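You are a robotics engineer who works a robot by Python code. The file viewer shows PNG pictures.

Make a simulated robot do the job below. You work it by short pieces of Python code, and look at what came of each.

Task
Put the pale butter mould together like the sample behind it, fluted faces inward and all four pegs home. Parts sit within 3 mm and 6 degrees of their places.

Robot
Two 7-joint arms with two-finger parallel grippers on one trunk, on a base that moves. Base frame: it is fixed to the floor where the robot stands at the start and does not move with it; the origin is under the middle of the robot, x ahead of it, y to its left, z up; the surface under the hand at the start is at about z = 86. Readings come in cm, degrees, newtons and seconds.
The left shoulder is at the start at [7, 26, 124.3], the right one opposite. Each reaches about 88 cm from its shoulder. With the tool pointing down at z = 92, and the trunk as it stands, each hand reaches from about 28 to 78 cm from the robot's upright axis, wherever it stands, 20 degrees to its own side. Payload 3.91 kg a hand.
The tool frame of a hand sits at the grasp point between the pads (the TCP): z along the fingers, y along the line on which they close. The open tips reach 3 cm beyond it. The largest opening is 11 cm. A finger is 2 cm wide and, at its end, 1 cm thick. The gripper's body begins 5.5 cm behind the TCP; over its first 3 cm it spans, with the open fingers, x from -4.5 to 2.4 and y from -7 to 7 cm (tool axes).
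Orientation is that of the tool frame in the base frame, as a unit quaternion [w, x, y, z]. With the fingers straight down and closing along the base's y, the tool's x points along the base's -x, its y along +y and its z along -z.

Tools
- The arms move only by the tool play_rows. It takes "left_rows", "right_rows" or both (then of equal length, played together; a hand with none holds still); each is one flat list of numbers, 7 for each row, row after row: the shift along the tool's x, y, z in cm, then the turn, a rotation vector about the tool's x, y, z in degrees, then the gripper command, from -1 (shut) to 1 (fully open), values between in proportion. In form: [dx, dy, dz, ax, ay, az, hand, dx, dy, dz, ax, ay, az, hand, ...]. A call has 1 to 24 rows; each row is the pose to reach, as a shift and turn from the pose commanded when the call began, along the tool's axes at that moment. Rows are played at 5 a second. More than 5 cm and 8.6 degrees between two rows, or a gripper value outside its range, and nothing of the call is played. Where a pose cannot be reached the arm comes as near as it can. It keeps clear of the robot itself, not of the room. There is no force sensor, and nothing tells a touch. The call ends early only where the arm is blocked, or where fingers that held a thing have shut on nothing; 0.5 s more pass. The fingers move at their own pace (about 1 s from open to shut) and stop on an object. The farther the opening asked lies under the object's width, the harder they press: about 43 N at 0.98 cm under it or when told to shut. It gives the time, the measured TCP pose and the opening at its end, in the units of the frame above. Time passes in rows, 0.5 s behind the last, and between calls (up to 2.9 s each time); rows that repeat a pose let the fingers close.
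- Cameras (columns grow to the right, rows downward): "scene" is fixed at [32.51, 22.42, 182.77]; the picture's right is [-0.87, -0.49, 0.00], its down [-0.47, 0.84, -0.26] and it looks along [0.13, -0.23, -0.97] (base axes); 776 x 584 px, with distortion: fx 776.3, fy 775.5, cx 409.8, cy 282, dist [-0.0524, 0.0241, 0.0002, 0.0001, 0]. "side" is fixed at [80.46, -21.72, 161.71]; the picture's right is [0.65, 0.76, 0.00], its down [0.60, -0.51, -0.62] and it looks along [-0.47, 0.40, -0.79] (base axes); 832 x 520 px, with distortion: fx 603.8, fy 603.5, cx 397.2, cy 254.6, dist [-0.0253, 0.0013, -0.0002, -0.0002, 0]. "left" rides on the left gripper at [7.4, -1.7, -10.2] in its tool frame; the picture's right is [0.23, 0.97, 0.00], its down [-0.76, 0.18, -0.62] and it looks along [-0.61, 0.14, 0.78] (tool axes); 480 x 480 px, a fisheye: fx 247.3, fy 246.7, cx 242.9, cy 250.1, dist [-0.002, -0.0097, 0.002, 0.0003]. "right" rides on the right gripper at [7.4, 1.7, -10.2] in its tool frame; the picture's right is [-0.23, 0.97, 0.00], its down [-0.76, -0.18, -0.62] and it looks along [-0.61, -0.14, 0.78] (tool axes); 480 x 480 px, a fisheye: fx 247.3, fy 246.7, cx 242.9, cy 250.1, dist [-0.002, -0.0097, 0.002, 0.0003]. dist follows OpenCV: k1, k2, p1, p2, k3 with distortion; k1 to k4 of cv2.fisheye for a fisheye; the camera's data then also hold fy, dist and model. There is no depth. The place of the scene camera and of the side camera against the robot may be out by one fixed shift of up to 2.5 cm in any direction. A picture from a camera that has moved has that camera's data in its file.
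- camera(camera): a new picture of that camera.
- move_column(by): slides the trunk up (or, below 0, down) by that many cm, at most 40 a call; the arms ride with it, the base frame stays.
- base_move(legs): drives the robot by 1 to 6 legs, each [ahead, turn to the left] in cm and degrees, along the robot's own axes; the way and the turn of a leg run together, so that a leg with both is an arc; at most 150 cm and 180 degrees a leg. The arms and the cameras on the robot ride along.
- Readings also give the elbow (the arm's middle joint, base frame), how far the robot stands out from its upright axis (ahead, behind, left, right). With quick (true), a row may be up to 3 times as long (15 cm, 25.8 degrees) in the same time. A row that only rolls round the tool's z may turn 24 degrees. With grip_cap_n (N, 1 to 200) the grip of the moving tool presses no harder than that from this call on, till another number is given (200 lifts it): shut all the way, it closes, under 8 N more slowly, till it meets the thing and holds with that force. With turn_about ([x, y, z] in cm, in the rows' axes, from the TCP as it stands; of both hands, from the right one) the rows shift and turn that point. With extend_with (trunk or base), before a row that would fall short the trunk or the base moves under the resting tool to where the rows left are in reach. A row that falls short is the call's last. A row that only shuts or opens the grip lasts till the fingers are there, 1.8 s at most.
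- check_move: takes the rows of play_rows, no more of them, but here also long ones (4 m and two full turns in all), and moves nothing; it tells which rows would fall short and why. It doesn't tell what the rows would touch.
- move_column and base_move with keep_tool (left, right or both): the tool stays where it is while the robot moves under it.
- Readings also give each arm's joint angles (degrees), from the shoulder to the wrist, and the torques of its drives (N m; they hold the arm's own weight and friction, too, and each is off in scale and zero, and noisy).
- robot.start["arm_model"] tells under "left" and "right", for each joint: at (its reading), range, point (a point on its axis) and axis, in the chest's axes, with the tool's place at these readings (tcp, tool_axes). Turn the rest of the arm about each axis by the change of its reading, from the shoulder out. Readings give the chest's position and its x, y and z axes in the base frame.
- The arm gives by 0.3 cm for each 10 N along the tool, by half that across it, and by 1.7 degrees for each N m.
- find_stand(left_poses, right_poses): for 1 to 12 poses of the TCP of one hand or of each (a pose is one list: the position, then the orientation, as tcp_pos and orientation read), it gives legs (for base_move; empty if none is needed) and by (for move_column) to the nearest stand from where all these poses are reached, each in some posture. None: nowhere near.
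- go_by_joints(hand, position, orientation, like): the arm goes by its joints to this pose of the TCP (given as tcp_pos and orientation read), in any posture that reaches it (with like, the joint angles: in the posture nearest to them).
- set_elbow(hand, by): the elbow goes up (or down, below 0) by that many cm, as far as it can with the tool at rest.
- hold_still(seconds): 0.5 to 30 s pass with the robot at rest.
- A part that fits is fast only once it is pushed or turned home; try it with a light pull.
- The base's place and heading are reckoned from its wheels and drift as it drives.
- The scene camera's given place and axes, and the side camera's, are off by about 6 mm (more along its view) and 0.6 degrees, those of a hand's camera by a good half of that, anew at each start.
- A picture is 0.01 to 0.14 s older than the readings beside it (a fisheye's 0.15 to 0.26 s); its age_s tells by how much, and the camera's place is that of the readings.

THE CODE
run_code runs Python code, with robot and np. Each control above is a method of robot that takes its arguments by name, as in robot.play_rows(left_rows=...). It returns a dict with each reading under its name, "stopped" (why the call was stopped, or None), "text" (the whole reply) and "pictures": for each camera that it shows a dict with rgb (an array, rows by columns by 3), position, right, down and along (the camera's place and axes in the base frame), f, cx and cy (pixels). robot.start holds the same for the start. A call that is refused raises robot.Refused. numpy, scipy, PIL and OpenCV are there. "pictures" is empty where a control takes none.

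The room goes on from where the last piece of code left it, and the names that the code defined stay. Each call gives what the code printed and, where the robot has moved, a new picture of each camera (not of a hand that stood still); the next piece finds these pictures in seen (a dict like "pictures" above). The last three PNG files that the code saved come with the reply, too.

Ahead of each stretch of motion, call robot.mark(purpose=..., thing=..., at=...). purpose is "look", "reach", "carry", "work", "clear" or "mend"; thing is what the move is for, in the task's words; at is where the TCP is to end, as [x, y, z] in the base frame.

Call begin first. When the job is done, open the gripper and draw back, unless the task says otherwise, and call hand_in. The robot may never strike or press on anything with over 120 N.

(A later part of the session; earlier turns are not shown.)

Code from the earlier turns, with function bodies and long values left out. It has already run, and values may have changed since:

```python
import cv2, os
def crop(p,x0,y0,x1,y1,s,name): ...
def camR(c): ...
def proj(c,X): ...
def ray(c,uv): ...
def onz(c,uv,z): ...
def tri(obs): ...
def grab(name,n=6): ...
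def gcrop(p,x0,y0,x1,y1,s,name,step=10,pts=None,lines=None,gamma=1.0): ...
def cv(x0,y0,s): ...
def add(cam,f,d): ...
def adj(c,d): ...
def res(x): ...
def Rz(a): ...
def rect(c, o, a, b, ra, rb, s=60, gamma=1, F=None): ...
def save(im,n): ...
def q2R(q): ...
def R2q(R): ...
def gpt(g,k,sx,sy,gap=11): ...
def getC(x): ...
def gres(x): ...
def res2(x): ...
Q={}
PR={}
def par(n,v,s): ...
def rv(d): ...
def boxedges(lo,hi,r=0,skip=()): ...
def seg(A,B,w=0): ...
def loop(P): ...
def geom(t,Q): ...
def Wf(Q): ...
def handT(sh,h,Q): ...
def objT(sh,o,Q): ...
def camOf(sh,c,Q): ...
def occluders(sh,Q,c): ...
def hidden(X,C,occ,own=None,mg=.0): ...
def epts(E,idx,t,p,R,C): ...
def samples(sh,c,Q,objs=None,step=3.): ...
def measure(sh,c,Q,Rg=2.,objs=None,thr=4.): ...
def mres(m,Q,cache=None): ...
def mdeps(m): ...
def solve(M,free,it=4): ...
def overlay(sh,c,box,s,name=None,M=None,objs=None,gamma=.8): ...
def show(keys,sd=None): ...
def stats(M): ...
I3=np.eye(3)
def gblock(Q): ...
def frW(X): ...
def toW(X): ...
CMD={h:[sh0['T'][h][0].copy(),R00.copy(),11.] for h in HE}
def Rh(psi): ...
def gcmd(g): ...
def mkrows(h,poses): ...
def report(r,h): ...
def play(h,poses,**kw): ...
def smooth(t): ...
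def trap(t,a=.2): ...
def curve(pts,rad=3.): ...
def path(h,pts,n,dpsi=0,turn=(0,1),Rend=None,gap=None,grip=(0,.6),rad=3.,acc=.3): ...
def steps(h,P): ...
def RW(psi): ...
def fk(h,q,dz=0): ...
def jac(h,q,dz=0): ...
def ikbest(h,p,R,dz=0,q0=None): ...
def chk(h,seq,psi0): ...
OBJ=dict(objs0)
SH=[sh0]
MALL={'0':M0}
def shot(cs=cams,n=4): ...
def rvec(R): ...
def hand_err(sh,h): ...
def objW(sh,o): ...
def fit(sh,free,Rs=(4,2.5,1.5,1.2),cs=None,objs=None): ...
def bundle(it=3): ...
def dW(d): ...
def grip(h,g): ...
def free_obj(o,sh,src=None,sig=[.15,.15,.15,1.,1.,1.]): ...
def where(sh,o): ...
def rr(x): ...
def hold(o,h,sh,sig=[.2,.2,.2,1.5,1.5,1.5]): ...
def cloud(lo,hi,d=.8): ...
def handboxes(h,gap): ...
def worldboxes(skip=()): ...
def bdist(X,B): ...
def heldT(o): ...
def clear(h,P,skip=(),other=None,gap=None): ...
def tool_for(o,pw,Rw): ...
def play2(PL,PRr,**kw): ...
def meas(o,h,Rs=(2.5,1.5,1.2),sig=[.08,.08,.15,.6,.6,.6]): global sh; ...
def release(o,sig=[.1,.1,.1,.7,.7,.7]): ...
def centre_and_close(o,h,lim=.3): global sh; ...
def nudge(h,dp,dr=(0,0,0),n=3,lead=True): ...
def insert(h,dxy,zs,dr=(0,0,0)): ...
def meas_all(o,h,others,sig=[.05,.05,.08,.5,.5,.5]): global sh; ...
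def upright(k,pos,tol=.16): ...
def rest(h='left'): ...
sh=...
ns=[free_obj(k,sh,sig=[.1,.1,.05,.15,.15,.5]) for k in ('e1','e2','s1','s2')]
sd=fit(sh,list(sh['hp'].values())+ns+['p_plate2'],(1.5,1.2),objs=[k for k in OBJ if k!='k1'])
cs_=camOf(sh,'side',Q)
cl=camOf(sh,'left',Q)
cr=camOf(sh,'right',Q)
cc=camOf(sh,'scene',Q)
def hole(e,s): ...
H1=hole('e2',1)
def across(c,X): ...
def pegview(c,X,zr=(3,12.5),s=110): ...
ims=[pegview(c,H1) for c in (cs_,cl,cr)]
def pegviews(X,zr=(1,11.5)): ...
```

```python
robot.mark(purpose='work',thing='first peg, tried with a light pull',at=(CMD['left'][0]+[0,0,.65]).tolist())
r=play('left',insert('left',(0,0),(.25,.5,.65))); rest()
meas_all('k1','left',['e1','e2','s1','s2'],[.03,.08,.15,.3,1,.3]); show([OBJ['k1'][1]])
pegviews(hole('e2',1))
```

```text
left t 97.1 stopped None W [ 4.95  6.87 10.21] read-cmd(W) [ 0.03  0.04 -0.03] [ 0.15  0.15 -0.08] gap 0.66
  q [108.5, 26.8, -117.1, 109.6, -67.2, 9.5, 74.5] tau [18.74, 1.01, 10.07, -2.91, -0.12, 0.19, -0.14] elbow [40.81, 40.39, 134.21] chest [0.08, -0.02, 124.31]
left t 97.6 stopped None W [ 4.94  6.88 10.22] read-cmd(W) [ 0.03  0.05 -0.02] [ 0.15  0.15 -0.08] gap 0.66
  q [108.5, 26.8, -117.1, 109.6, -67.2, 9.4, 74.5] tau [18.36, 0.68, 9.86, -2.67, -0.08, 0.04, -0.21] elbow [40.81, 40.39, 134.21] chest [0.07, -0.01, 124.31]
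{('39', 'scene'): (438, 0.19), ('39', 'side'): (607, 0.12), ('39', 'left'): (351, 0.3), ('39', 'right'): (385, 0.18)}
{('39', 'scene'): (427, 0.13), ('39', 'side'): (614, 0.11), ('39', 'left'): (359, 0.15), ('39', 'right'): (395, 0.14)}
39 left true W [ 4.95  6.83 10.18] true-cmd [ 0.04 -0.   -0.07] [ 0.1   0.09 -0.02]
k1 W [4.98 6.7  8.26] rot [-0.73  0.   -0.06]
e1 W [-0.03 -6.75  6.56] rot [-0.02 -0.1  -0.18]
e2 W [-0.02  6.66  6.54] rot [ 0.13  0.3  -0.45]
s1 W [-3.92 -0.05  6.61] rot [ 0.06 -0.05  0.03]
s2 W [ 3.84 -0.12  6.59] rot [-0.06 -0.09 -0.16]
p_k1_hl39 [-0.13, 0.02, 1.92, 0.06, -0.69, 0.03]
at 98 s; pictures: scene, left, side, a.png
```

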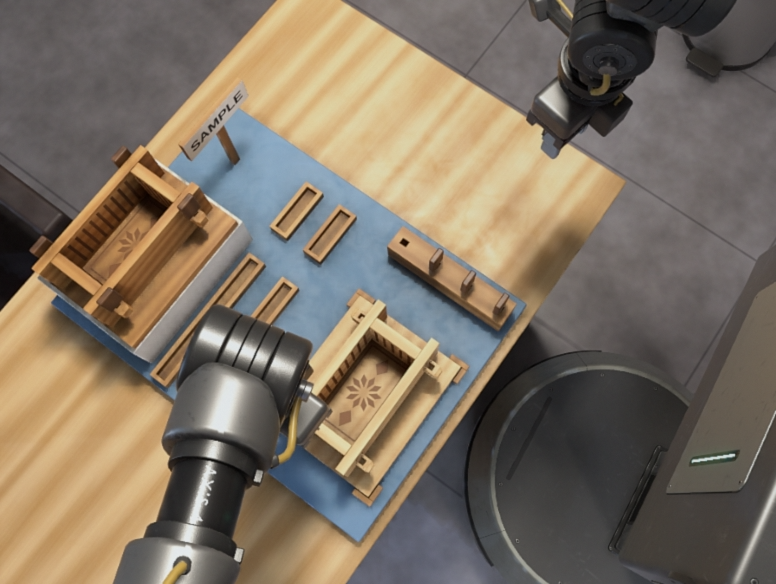

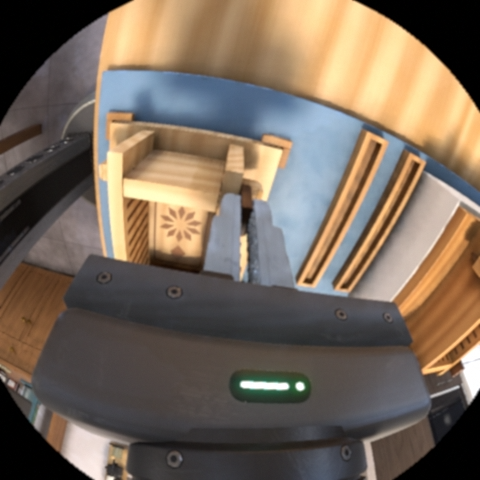

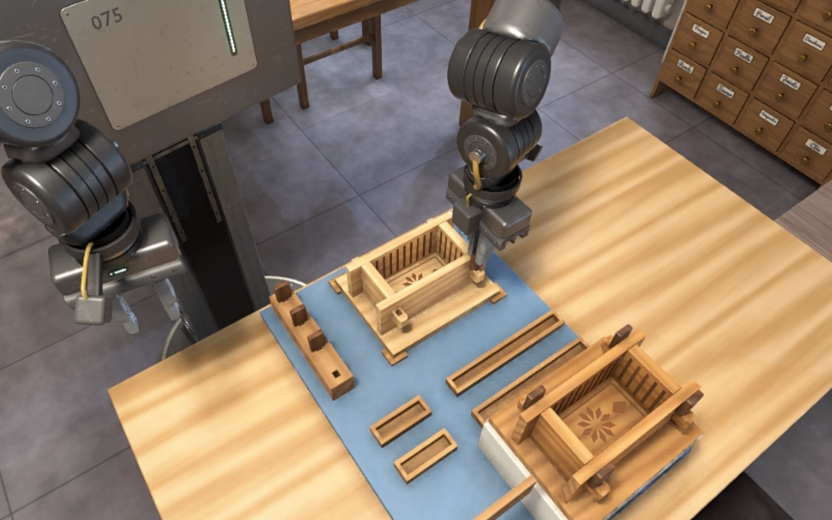

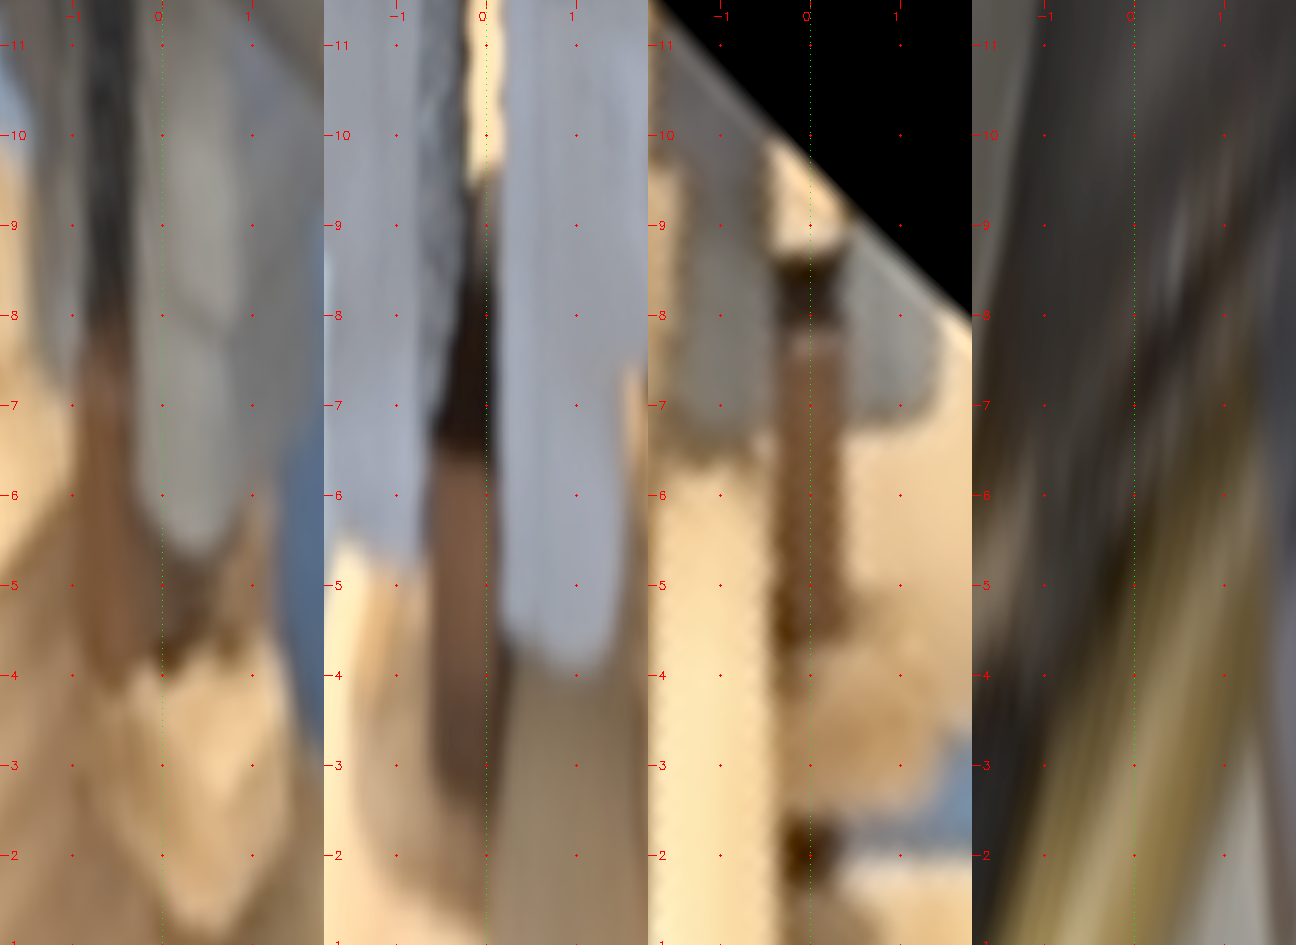

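```python
robot.mark(purpose='work',thing='first peg, pressed home',at=tool_for('k1',(5.0,6.66,8.0),I3)[0].tolist())
r=play('left',insert('left',(-.06,0),(-.2,-.5,-.8,-.98))); rest()
meas_all('k1','left',['e1','e2','s1','s2'],[.03,.08,.15,.3,1,.3]); show([OBJ['k1'][1]]); print('hole',hole('e2',1))
pegviews(hole('e2',1))
```

```text
left t 98.8 stopped None W [4.87 6.72 9.99] read-cmd(W) [ 0.02 -0.1   0.73] [ 0.26 -0.42 -0.08] gap 0.66
  q [107.9, 26.6, -117.1, 109.5, -67.1, 8.5, 74.6] tau [10.98, 0.46, 5.71, -1.07, 0.37, 0.68, -0.13] elbow [40.72, 40.59, 133.85] chest [-0.17, -0.1, 124.28]
left t 99.3 stopped None W [4.86 6.73 9.99] read-cmd(W) [ 0.01 -0.1   0.73] [ 0.09 -0.42  0.08] gap 0.66
  q [107.9, 26.7, -117.1, 109.5, -67.0, 8.5, 74.5] tau [11.32, -0.21, 4.34, -1.5, 0.1, 0.65, -0.02] elbow [40.92, 40.89, 133.68] chest [-0.19, -0.1, 124.26]
{('40', 'scene'): (411, 0.18), ('40', 'side'): (587, 0.12), ('40', 'left'): (345, 0.34), ('40', 'right'): (388, 0.22)}
{('40', 'scene'): (446, 0.13), ('40', 'side'): (611, 0.1), ('40', 'left'): (357, 0.12), ('40', 'right'): (387, 0.15)}
40 left true W [4.98 6.71 9.81] true-cmd [ 0.13 -0.12  0.54] [ 0.02 -0.48 -0.02]
k1 W [5.03 6.58 7.91] rot [-0.97 -0.59 -0.04]
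e1 W [-0.02 -6.76  6.56] rot [-0.05 -0.08 -0.14]
e2 W [0.13 6.58 6.61] rot [ 0.46  1.38 -0.33]
s1 W [-3.88 -0.11  6.69] rot [ 0.57  0.45 -0.27]
s2 W [ 4.01 -0.13  6.59] rot [-0.16  1.32 -0.13]
p_k1_hl40 [-0.12, 0.03, 1.89, 0.04, -0.84, 0.01] 
hole [5.08402497 6.57011338 4.52152941]
at 99 s; pictures: scene, left, side, a.png
```

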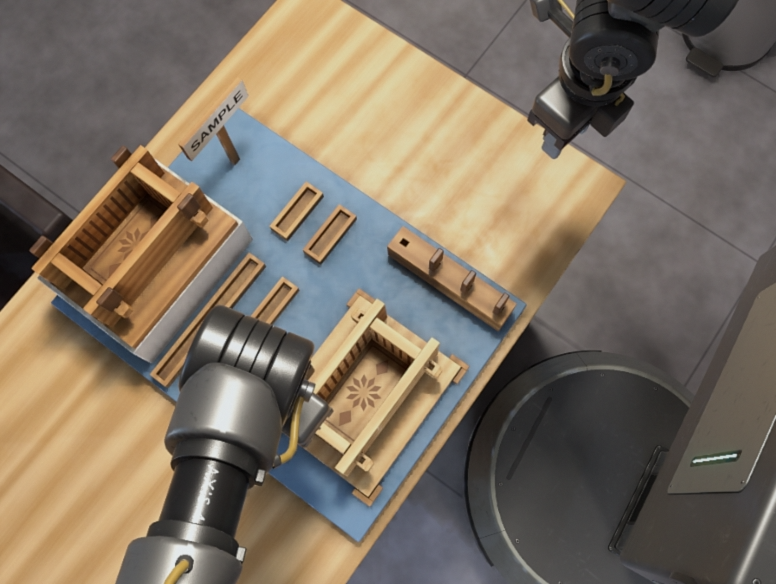

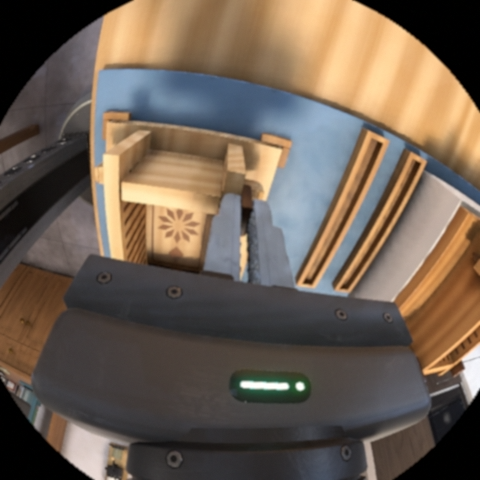

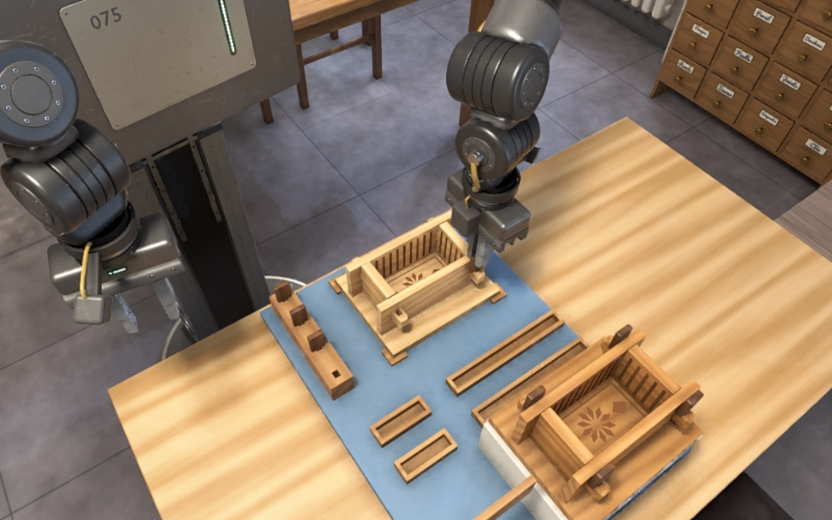

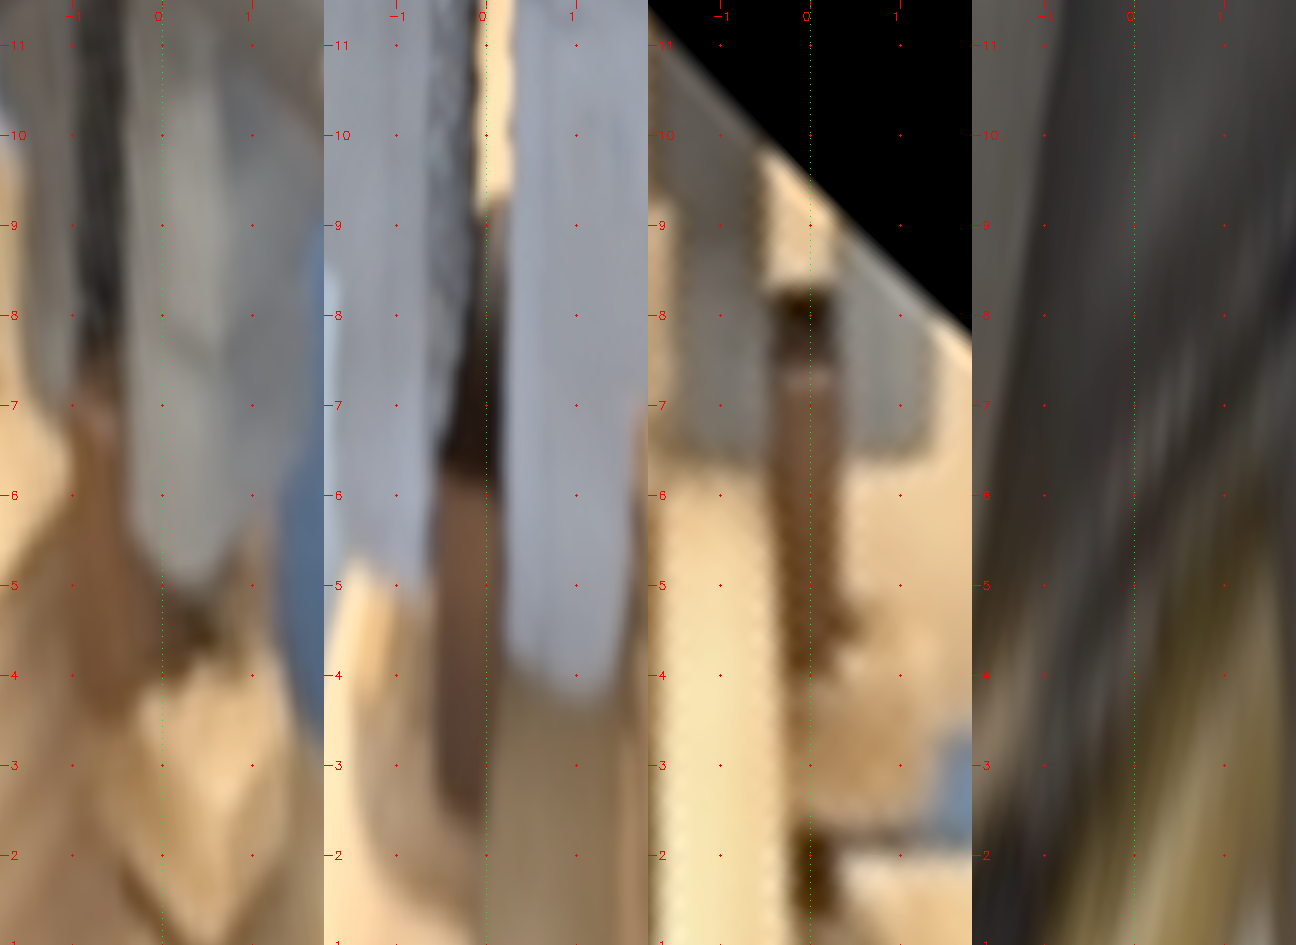

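```python
robot.mark(purpose='work',thing='first peg, tried with a light pull',at=(CMD['left'][0]+[0,0,.9]).tolist())
r=play('left',insert('left',(.05,0),(.3,.65,.9))); rest()
meas_all('k1','left',['e1','e2','s1','s2'],[.03,.08,.15,.3,1,.3]); print('hole',hole('e2',1))
```

```text
left t 100.3 stopped None W [ 4.98  6.63 10.02] read-cmd(W) [ 0.08 -0.19 -0.14] [-0.09  0.05  0.08] gap 0.66
  q [108.2, 26.9, -116.8, 109.5, -67.3, 9.2, 74.4] tau [18.17, 0.17, 9.72, -2.88, -0.13, 0.03, -0.12] elbow [40.63, 40.78, 133.79] chest [0.09, -0.01, 124.35]
left t 101.1 stopped None W [ 4.98  6.62 10.03] read-cmd(W) [ 0.08 -0.2  -0.13] [-0.09  0.05  0.08] gap 0.66
  q [108.2, 26.9, -116.8, 109.5, -67.3, 9.2, 74.4] tau [17.73, 0.33, 10.59, -3.46, -0.08, 0.13, -0.08] elbow [40.63, 40.78, 133.79] chest [0.08, -0.01, 124.36]
{('41', 'scene'): (405, 0.18), ('41', 'side'): (589, 0.14), ('41', 'left'): (339, 0.38), ('41', 'right'): (380, 0.23)}
{('41', 'scene'): (431, 0.13), ('41', 'side'): (620, 0.11), ('41', 'left'): (355, 0.14), ('41', 'right'): (404, 0.14)}
41 left true W [ 4.99  6.78 10.06] true-cmd [ 0.09 -0.05 -0.1 ] [-0.09  0.01  0.  ]
k1 W [5.02 6.64 8.14] rot [-1.06 -0.12 -0.02]
e1 W [-0.02 -6.76  6.56] rot [-0.09 -0.08 -0.15]
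e2 W [-0.04  6.66  6.54] rot [-0.01  0.57 -0.48]
s1 W [-4.03 -0.02  6.62] rot [ 0.06 -0.03  0.2 ]
s2 W [ 3.84 -0.11  6.59] rot [-0.08 -0.06 -0.14]
hole [4.93924058 6.61488232 4.52259098]
at 101 s; pictures: scene, side
```

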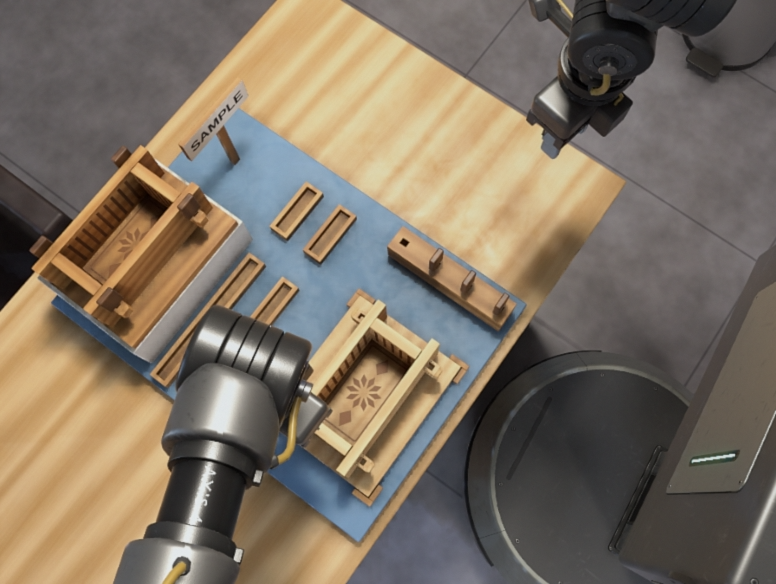

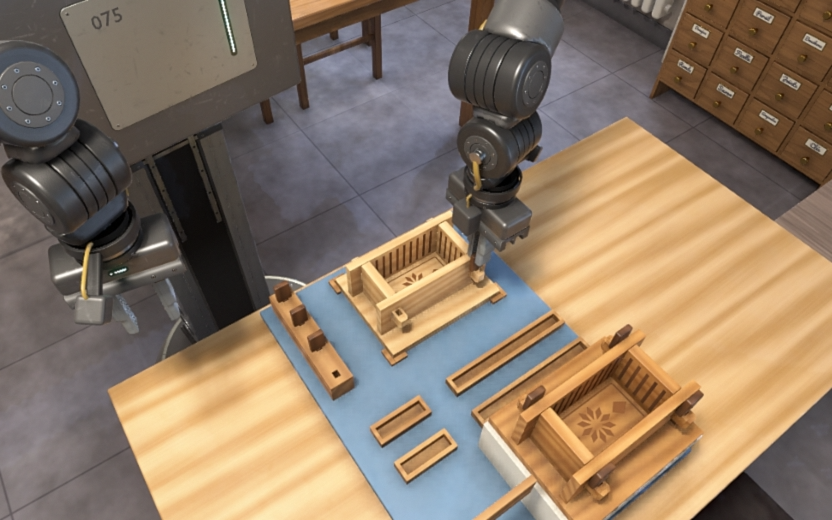

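```python
robot.mark(purpose='clear',thing='first peg',at=(CMD['left'][0]+[0,0,3]).tolist())
P=insert('left',(-.02,0),(-.17,)); P+=[(P[-1][0],P[-1][1],2.4)]
r=play('left',P); n=release('k1',[.1,.1,.2,1.5,1.5,3]); Q[n][2]=PR[n][0][2]=7.98; Q[n][3:]=0; PR[n][0][3:]=0
def goto_peg(k,up=3.4,n=16,via=None):
    pk,_=objW(SH[-1],k); gk=frW(pk+[0,0.06,1.92])
    robot.mark(purpose='reach',thing=PEGN[k]+' peg',at=gk.tolist())
    p0=CMD['left'][0]; top=p0[2]+up
    P=path('left',[p0+[0,0,up]]+([frW(via)] if via else [])+[np.r_[gk[:2],top-.6],gk],n,Rend=RW(-90),turn=(.3,.7),rad=1.8,acc=.3); steps('left',P); clear('left',P)
    t=robot.check_move(left_rows=mkrows('left',P))['text']; print(t)
    assert 'every row' in t
    r=play('left',P); rest(); return r
PEGN={'k2':'second','k4':'third','k3':'fourth'}
goto_peg('k2',n=18)
meas_all(None,'left',['e1','e2','s1','s2','k1'])
pe,Re=objT(sh,'k2',Q); pl,Rl=handT(sh,'left',Q); print('peg in tool',np.round((pe-pl)@Rl,2))
overlay(sh,'side',(330,200,520,370),6,'a.png',MALL[sh['name']])
```

```text
left t 101.7 stopped None W [5.   6.84 9.9 ] read-cmd(W) [ 0.12  0.01 -0.09] [-0.09  0.05 -0.08] gap 2.37
  q [107.9, 27.0, -116.9, 109.5, -67.2, 9.0, 74.3] tau [18.03, 1.14, 9.82, -2.64, -0.08, 0.12, -0.04] elbow [40.67, 40.42, 133.56] chest [0.09, -0.0, 124.36]
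max step 2.55 0.03
left 1:0.6 f-/s2.0 | 2:0.8 f+/k1.0 | 3:1.4 f+/k1.0 | 4:2.4 f+/k1.0 | 5:2.6 f+/k1.0 | 6:3.7 f-/s2.0 | 7:3.6 f-/s2.0 | 8:3.6 f+/s2.0 | 9:3.5 f+/s2.0 | 10:3.4 f+/s2.0 | 11:3.6 f+/s2.0 | 12:4.7 f-/k2.0 | 13:4.2 f-/k2.0 | 14:2.9 f-/k2.0 | 15:1.4 f+/k2.0 | 16:0.9 f+/k2.0 | 17:0.9 f+/k2.0 | 18:0.9 f+/k2.0
every row is in reach
left t 105.7 stopped None W [  2.21 -17.94   7.48] read-cmd(W) [ 0.07  0.03 -0.14] [-0.15 -0.17 -0.09] gap 2.37
  q [102.6, -7.5, -110.5, 96.1, -66.5, 10.1, 97.2] tau [17.06, 2.29, 9.71, -2.7, -0.02, -0.02, -0.19] elbow [43.42, 18.33, 131.28] chest [0.06, -0.02, 124.38]
left t 106.2 stopped None W [  2.21 -17.96   7.5 ] read-cmd(W) [ 0.07  0.01 -0.12] [-0.15 -0.17 -0.09] gap 2.37
  q [102.7, -7.5, -110.5, 96.2, -66.5, 10.1, 97.2] tau [18.37, 2.88, 10.31, -2.77, 0.0, 0.1, -0.18] elbow [43.42, 18.33, 131.28] chest [0.06, -0.02, 124.38]
{('42', 'scene'): (49, 0.35), ('42', 'side'): (550, 0.1), ('42', 'left'): (405, 0.27), ('42', 'right'): (194, 0.16)}
{('42', 'scene'): (49, 0.35), ('42', 'side'): (552, 0.1), ('42', 'left'): (403, 0.26), ('42', 'right'): (194, 0.16)}
42 left true W [  2.23 -18.07   7.47] true-cmd [ 0.09 -0.1  -0.15] [-0.24  0.08  0.  ]
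e1 W [-0.04 -6.75  6.59] rot [-0.06 -0.08 -0.38]
e2 W [-0.1   6.66  6.55] rot [ 0.29  0.41 -0.19]
s1 W [-4.02 -0.04  6.61] rot [ 0.09 -0.2   0.21]
s2 W [ 3.84 -0.09  6.59] rot [-0.24 -0.16 -0.11]
k1 W [4.99 6.65 7.99] rot [ 0.01  0.01 -0.04]
peg in tool [ 0.05 -0.08  1.77]
at 106 s; pictures: scene, left, side, a.png
```

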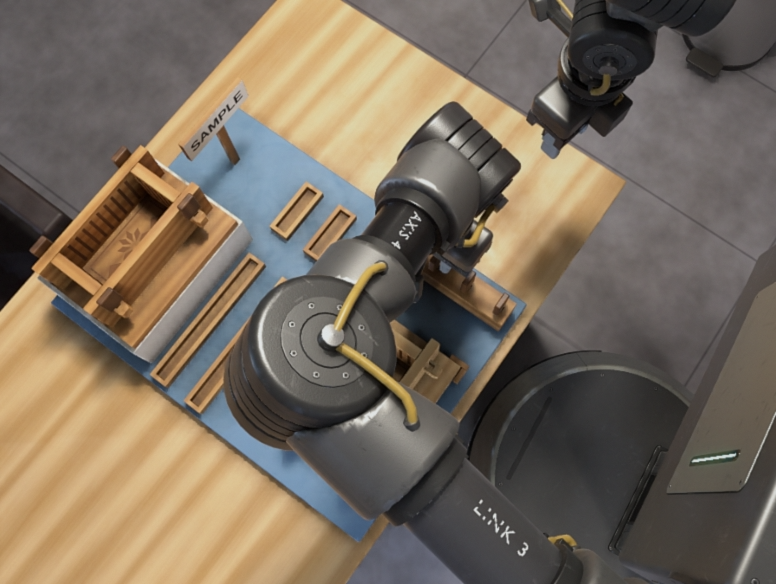

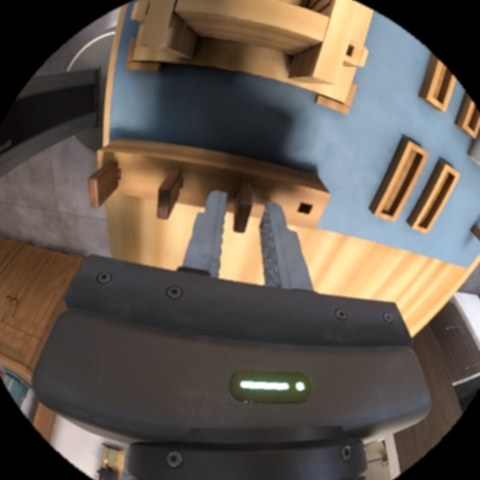

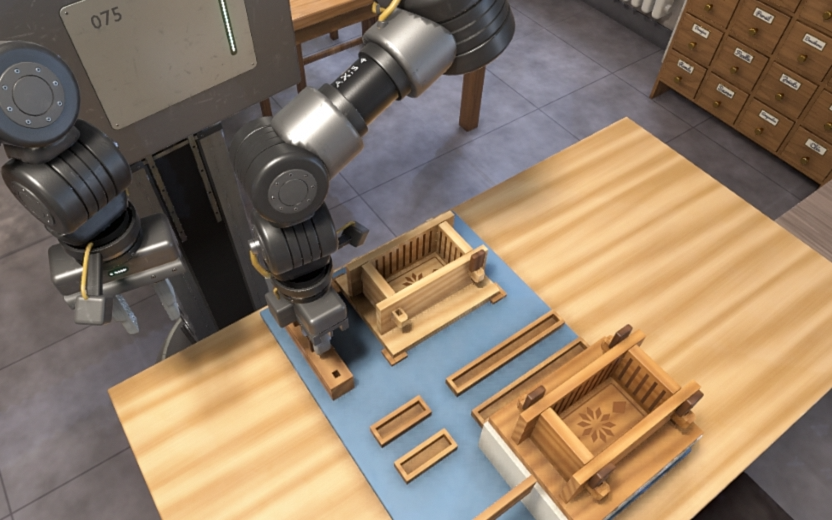

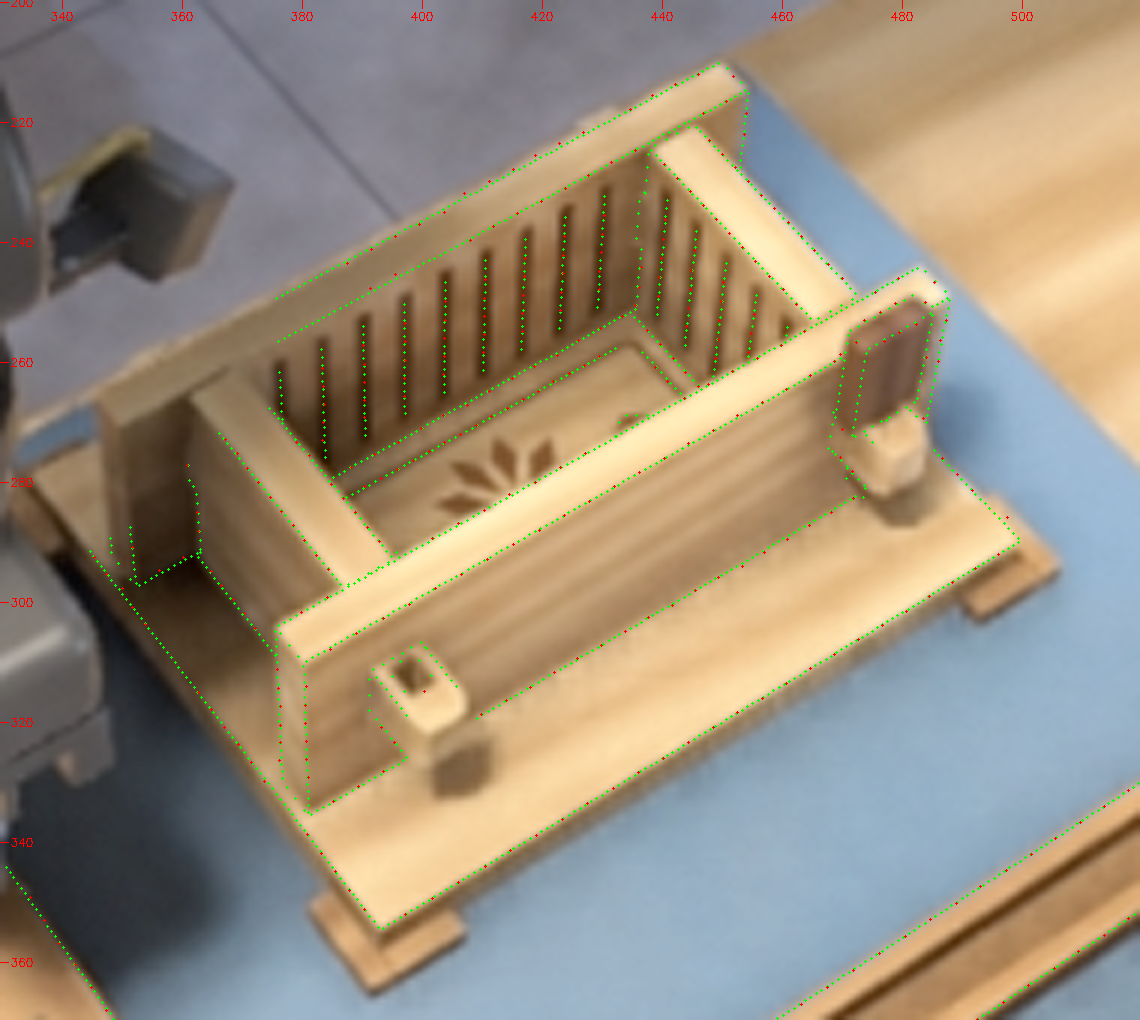

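```python
Q['d_peg'][2]=3.42; Q['d_peg'][6]=3.15
def take_peg(k):
    global sh
    pe,Re=objT(sh,k,Q); pl,Rl=handT(sh,'left',Q); d=(pe-pl)@Rl
    r=play('left',[(CMD['left'][0]+CMD['left'][1]@[0,d[1]*.7,0],CMD['left'][1],0)]); assert .55<r['left_finger_gap']<.8
    meas(k,'left',(2,1.5,1.2),[.05,.08,.05,.3,.3,.3])
def carry_peg(k,H,side,n,what):
    pt,Rt=tool_for(k,(H[0],H[1],11.8),I3); p0=CMD['left'][0]
    P=path('left',[p0+[0,0,8.0],pt+dW((.35*side,0,2.0)),pt],n,Rend=Rt,turn=(.4,.9),rad=2.4,acc=.33); steps('left',P); clear('left',P,gap=.7)
    print([np.round(toW(p[0]),1).tolist() for p in P[:7]])
    t=robot.check_move(left_rows=mkrows('left',P))['text']; print(t); assert 'every row' in t
    robot.mark(purpose='carry',thing=PEGN[k]+' peg to the '+what+' tenon',at=tool_for(k,(H[0],H[1],8.0),I3)[0].tolist())
    return P
def look_peg(k,e,side):
    meas_all(k,'left',['e1','e2','s1','s2'],[.03,.06,.08,.3,.5,.3]); show([OBJ[k][1]])
    H=hole(e,side); p,R=objW(sh,k); print('hole',np.round(H,2),'tip',np.round(p+R@[0,0,-6.55],2)); pegviews(H,(2,12.5)); return H
take_peg('k2')
H2=hole('e1',1)
pt,Rt=tool_for('k2',(H2[0],H2[1],11.8),I3); p0=CMD['left'][0]
P=path('left',[p0+[0,0,6.8],frW((5.9,-11.5,14.4)),pt+dW((.15,0,.8)),pt],14,Rend=Rt,turn=(.4,.9),rad=2.2,acc=.33); steps('left',P); clear('left',P,gap=.7)
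print([np.round(toW(p[0]),1).tolist() for p in P])
robot.mark(purpose='carry',thing='second peg to the far right tenon',at=tool_for('k2',(H2[0],H2[1],8.0),I3)[0].tolist())
r=play('left',P); rest()
H2=look_peg('k2','e1',1)
```

```text
left t 107.0 stopped None W [  2.19 -18.05   7.55] read-cmd(W) [ 0.1  -0.08 -0.07] [-0.15 -0.17 -0.09] gap 0.65
  q [102.6, -7.4, -110.5, 96.4, -66.5, 10.0, 97.4] tau [17.11, 3.04, 9.98, -3.84, -0.02, 0.13, -0.15] elbow [43.42, 18.33, 131.28] chest [0.06, -0.03, 124.38]
{('43', 'scene'): (48, 0.37), ('43', 'side'): (552, 0.1), ('43', 'left'): (388, 0.27), ('43', 'right'): (188, 0.15)}
{('43', 'scene'): (48, 0.37), ('43', 'side'): (552, 0.1), ('43', 'left'): (391, 0.27), ('43', 'right'): (193, 0.16)}
p_k2_hl43 [0.05, 0.01, 1.79, -0.04, 0.23, 0.01] +-[0.03, 0.05, 0.04, 0.3, 0.3, 0.3]
43 left true W [  2.09 -18.06   7.46] true-cmd [ 0.01 -0.09 -0.16] [-0.24  0.06 -0.  ]
k2 W [  2.1  -18.01   5.67] rot [-0.01  0.02 -0.01]
max step 1.98 0.04
left 1:-1.6 k2/holder.0 | 2:-1.6 k2/holder.0 | 3:-1.0 k2/holder.0 | 4:0.5 k2/holder.0 | 5:2.4 k2/holder.0 | 6:3.7 k2/holder.0 | 7:4.0 k2/holder.0 | 8:3.8 k2/s2.0 | 9:2.1 k2/s2.0 | 10:0.9 k2/s2.0 | 11:0.6 k2/s2.0 | 12:0.4 k2/s2.0 | 13:0.3 k2/s2.0 | 14:0.2 k2/s2.0
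[[2.1, -18.0, 7.8], [2.1, -18.0, 8.5], [2.1, -18.0, 9.5], [2.1, -18.0, 11.0], [2.1, -17.9, 12.9], [2.8, -16.8, 14.3], [3.8, -15.1, 14.4], [4.8, -13.4, 14.4], [5.5, -11.6, 14.4], [5.6, -9.7, 14.4], [5.3, -8.2, 14.4], [5.1, -7.2, 14.2], [5.0, -6.8, 13.8], [5.0, -6.8, 13.6]]
left t 110.1 stopped None W [ 4.78 -6.9  13.53] read-cmd(W) [-0.17 -0.06 -0.06] [ 0.08 -0.21  0.07] gap 0.65
  q [110.4, 8.8, -111.0, 104.6, -67.8, 15.1, 88.8] tau [18.19, 2.5, 9.23, -4.14, -0.05, 0.0, -0.04] elbow [42.86, 28.71, 136.53] chest [-0.0, -0.01, 124.39]
left t 110.6 stopped None W [ 4.77 -6.9  13.53] read-cmd(W) [-0.18 -0.06 -0.06] [ 0.08 -0.21 -0.1 ] gap 0.65
  q [110.4, 8.8, -111.0, 104.6, -67.8, 15.1, 88.8] tau [18.3, 2.79, 10.39, -4.11, -0.06, 0.13, -0.17] elbow [42.86, 28.71, 136.53] chest [-0.0, 0.01, 124.4]
{('44', 'scene'): (166, 0.25), ('44', 'side'): (483, 0.12), ('44', 'left'): (491, 0.21), ('44', 'right'): (358, 0.17)}
{('44', 'scene'): (166, 0.17), ('44', 'side'): (488, 0.11), ('44', 'left'): (501, 0.17), ('44', 'right'): (366, 0.15)}
44 left true W [ 4.84 -6.87 13.5 ] true-cmd [-0.11 -0.03 -0.09] [-0.   -0.09  0.03]
k2 W [ 4.87 -6.79 11.69] rot [-0.07 -0.02  0.01]
e1 W [-0.05 -6.77  6.57] rot [ 0.24  0.25 -0.28]
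e2 W [-0.07  6.67  6.59] rot [ 0.08  0.22 -0.23]
s1 W [-4.03 -0.03  6.6 ] rot [-0.11 -0.04  0.25]
s2 W [ 3.84 -0.09  6.6 ] rot [-0.34 -0.06 -0.07]
p_k2_hl44 [0.08, 0.02, 1.82, 0.03, 0.16, 0.03] 
hole [ 4.94 -6.79  4.58] tip [ 4.87 -6.8   5.14]
at 111 s; pictures: scene, left, side, a.png
```

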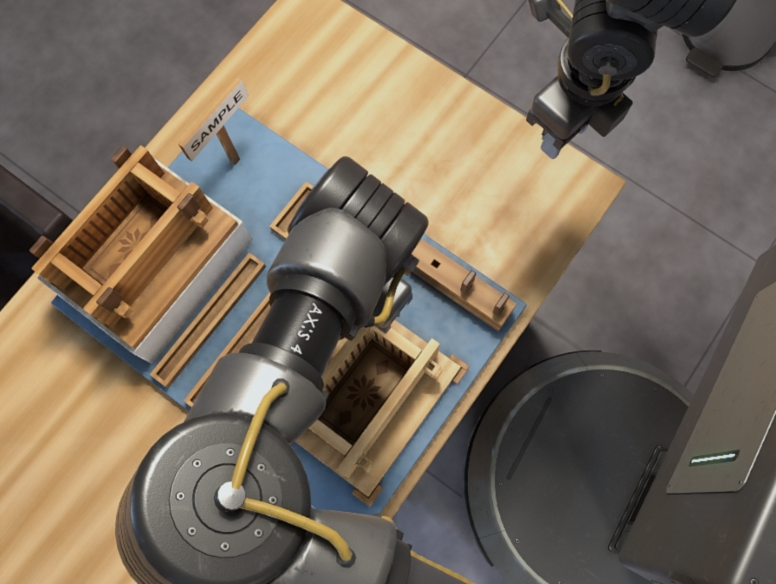

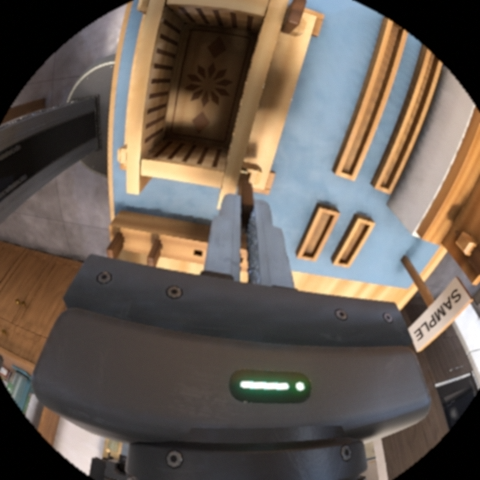

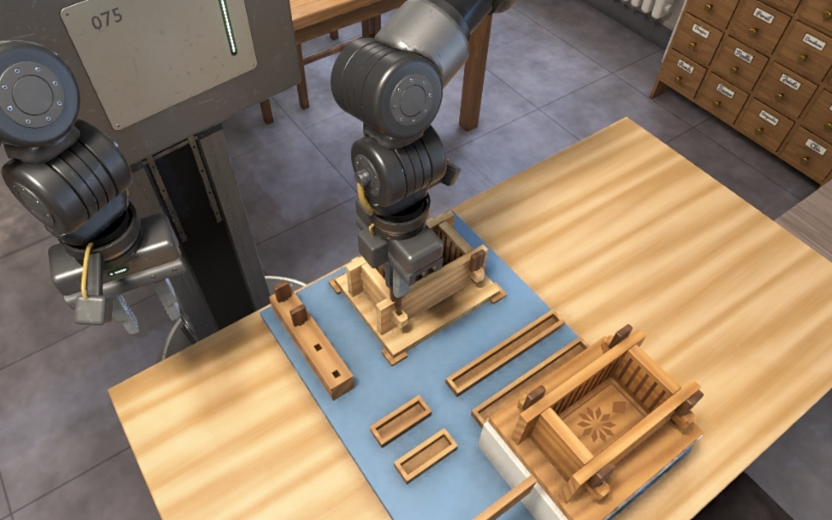

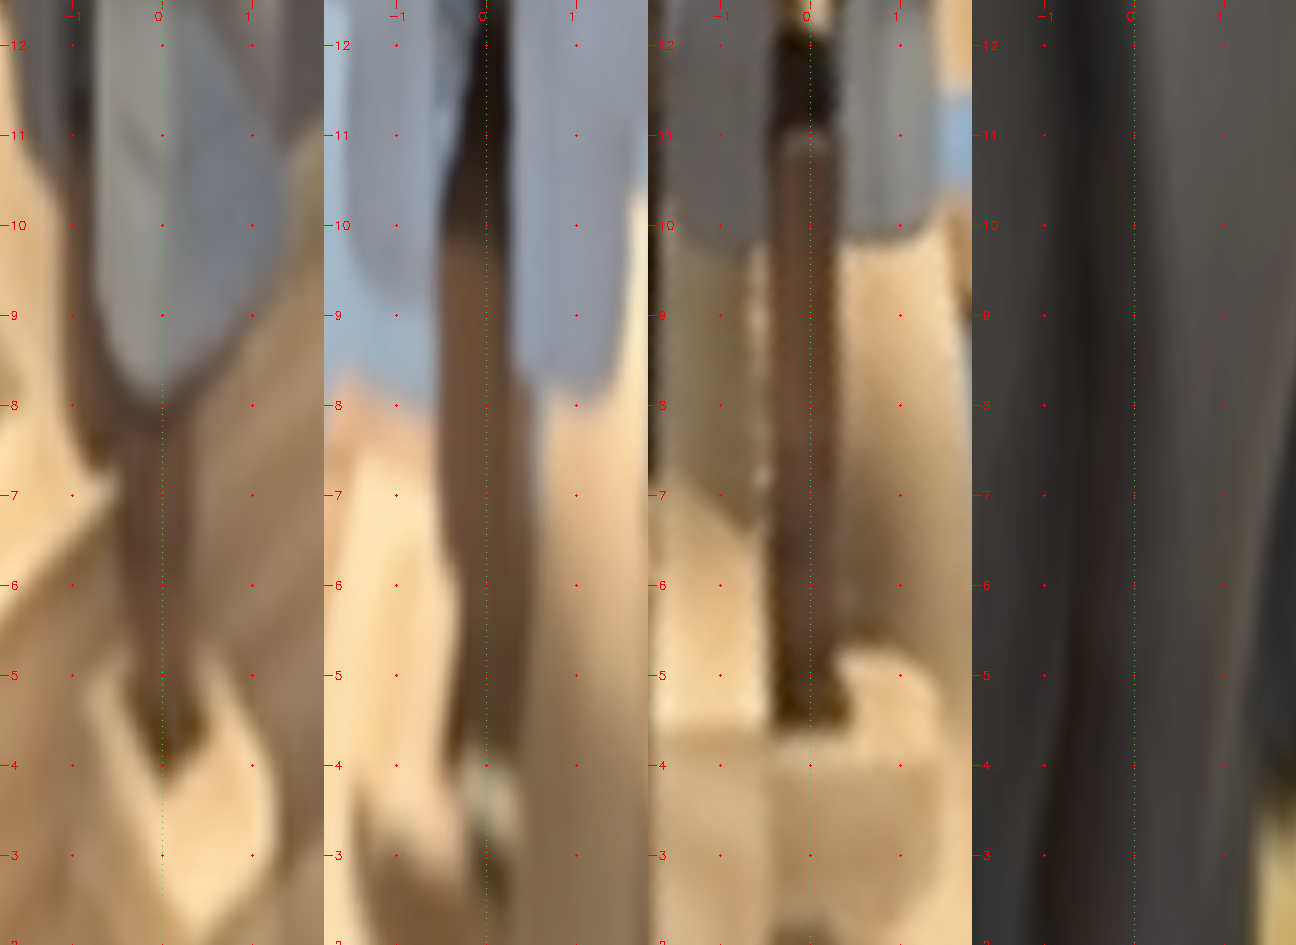

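```python
def put_peg(k,e,side,dxy,utgt=None):
    z0=objW(sh,k)[0][2]; dz=z0-10.2
    r=play('left',insert('left',dxy,[-dz*a for a in (.06,.2,.4,.62,.82,.95,1)])); rest()
    H=look_peg(k,e,side); p,R=objW(sh,k)
    if p[2]>10.2+.2 or np.abs(rvec(R)).max()>2.5: print('not free'); return False
    robot.mark(purpose='work',thing=PEGN[k]+' peg, pressed home',at=tool_for(k,(H[0],H[1],8.0),I3)[0].tolist())
    dz=p[2]-7.99+.17; d=np.clip(np.array([(utgt or H[0])-p[0],H[1]-p[1]])*.7,-.08,.08)
    r=play('left',insert('left',d,[-dz*a for a in (.08,.28,.52,.74,.9,1)])); rest()
    H=look_peg(k,e,side); print('head top over tenon',objW(sh,k)[0][2]-H[2]); return True
put_peg('k2','e1',1,(.05,.04))
```

```text
left t 112.3 stopped None W [ 4.97 -6.93 11.96] read-cmd(W) [-0.03 -0.13 -0.14] [ 0.08 -0.21 -0.1 ] gap 0.65
  q [108.7, 8.5, -111.7, 103.8, -67.2, 13.5, 88.3] tau [18.12, 2.14, 9.83, -3.75, -0.09, 0.12, -0.17] elbow [43.05, 28.92, 135.23] chest [-0.0, 0.02, 124.4]
left t 112.8 stopped None W [ 4.97 -6.93 11.95] read-cmd(W) [-0.03 -0.13 -0.15] [ 0.08 -0.21 -0.1 ] gap 0.65
  q [108.7, 8.5, -111.7, 103.9, -67.2, 13.5, 88.3] tau [18.46, 2.66, 9.97, -3.34, -0.09, 0.02, -0.13] elbow [43.05, 28.92, 135.23] chest [-0.0, 0.01, 124.4]
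{('45', 'scene'): (167, 0.13), ('45', 'side'): (453, 0.12), ('45', 'left'): (486, 0.2), ('45', 'right'): (358, 0.15)}
{('45', 'scene'): (167, 0.15), ('45', 'side'): (454, 0.1), ('45', 'left'): (496, 0.16), ('45', 'right'): (366, 0.14)}
45 left true W [ 5.04 -6.9  11.97] true-cmd [ 0.04 -0.11 -0.13] [-0.01 -0.1   0.01]
k2 W [ 5.07 -6.83 10.15] rot [-0.23 -0.08  0.  ]
e1 W [-0.   -6.8   6.57] rot [ 0.62  0.29 -0.59]
e2 W [-0.07  6.66  6.61] rot [ 0.05  0.08 -0.25]
s1 W [-4.03 -0.02  6.6 ] rot [-0.14 -0.02  0.29]
s2 W [ 3.87 -0.09  6.59] rot [-0.27  0.03  0.11]
p_k2_hl45 [0.08, 0.03, 1.83, -0.02, 0.0, 0.02] 
hole [ 4.99 -6.83  4.58] tip [ 5.08 -6.85  3.6 ]
left t 114.2 stopped None W [ 4.86 -6.79  9.87] read-cmd(W) [-0.08  0.01  0.09] [ 0.16 -0.28 -0.09] gap 0.65
  q [106.2, 8.3, -112.7, 103.6, -66.5, 10.8, 88.1] tau [15.93, 2.44, 7.97, -2.13, -0.03, 0.22, -0.26] elbow [43.76, 28.94, 133.7] chest [-0.01, -0.0, 124.41]
left t 114.7 stopped None W [ 4.85 -6.77  9.87] read-cmd(W) [-0.09  0.03  0.09] [ 0.08 -0.21 -0.1 ] gap 0.65
  q [106.2, 8.4, -112.7, 103.7, -66.5, 10.8, 88.1] tau [16.64, 2.3, 8.51, -2.79, -0.1, 0.24, -0.1] elbow [43.84, 28.49, 133.84] chest [-0.03, -0.0, 124.4]
{('46', 'scene'): (170, 0.19), ('46', 'side'): (448, 0.1), ('46', 'left'): (486, 0.29), ('46', 'right'): (334, 0.17)}
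{('46', 'scene'): (171, 0.16), ('46', 'side'): (451, 0.11), ('46', 'left'): (494, 0.16), ('46', 'right'): (348, 0.14)}
46 left true W [ 4.95 -6.79  9.85] true-cmd [0.01 0.01 0.07] [-0.03 -0.25  0.01]
k2 W [ 5.01 -6.7   8.01] rot [-0.36 -0.3   0.02]
e1 W [-0.02 -6.71  6.6 ] rot [ 0.3   0.46 -0.45]
e2 W [-0.07  6.65  6.61] rot [ 0.04  0.06 -0.46]
s1 W [-4.03 -0.01  6.62] rot [-0.12 -0.03  0.28]
s2 W [ 3.87 -0.09  6.59] rot [-0.25  0.04  0.1 ]
p_k2_hl46 [0.09, 0.05, 1.84, -0.08, -0.1, -0.0] 
hole [ 4.97 -6.74  4.59] tip [ 5.04 -6.74  1.46]
head top over tenon 3.426266099070139
at 115 s; pictures: scene, left, side, a.png
```

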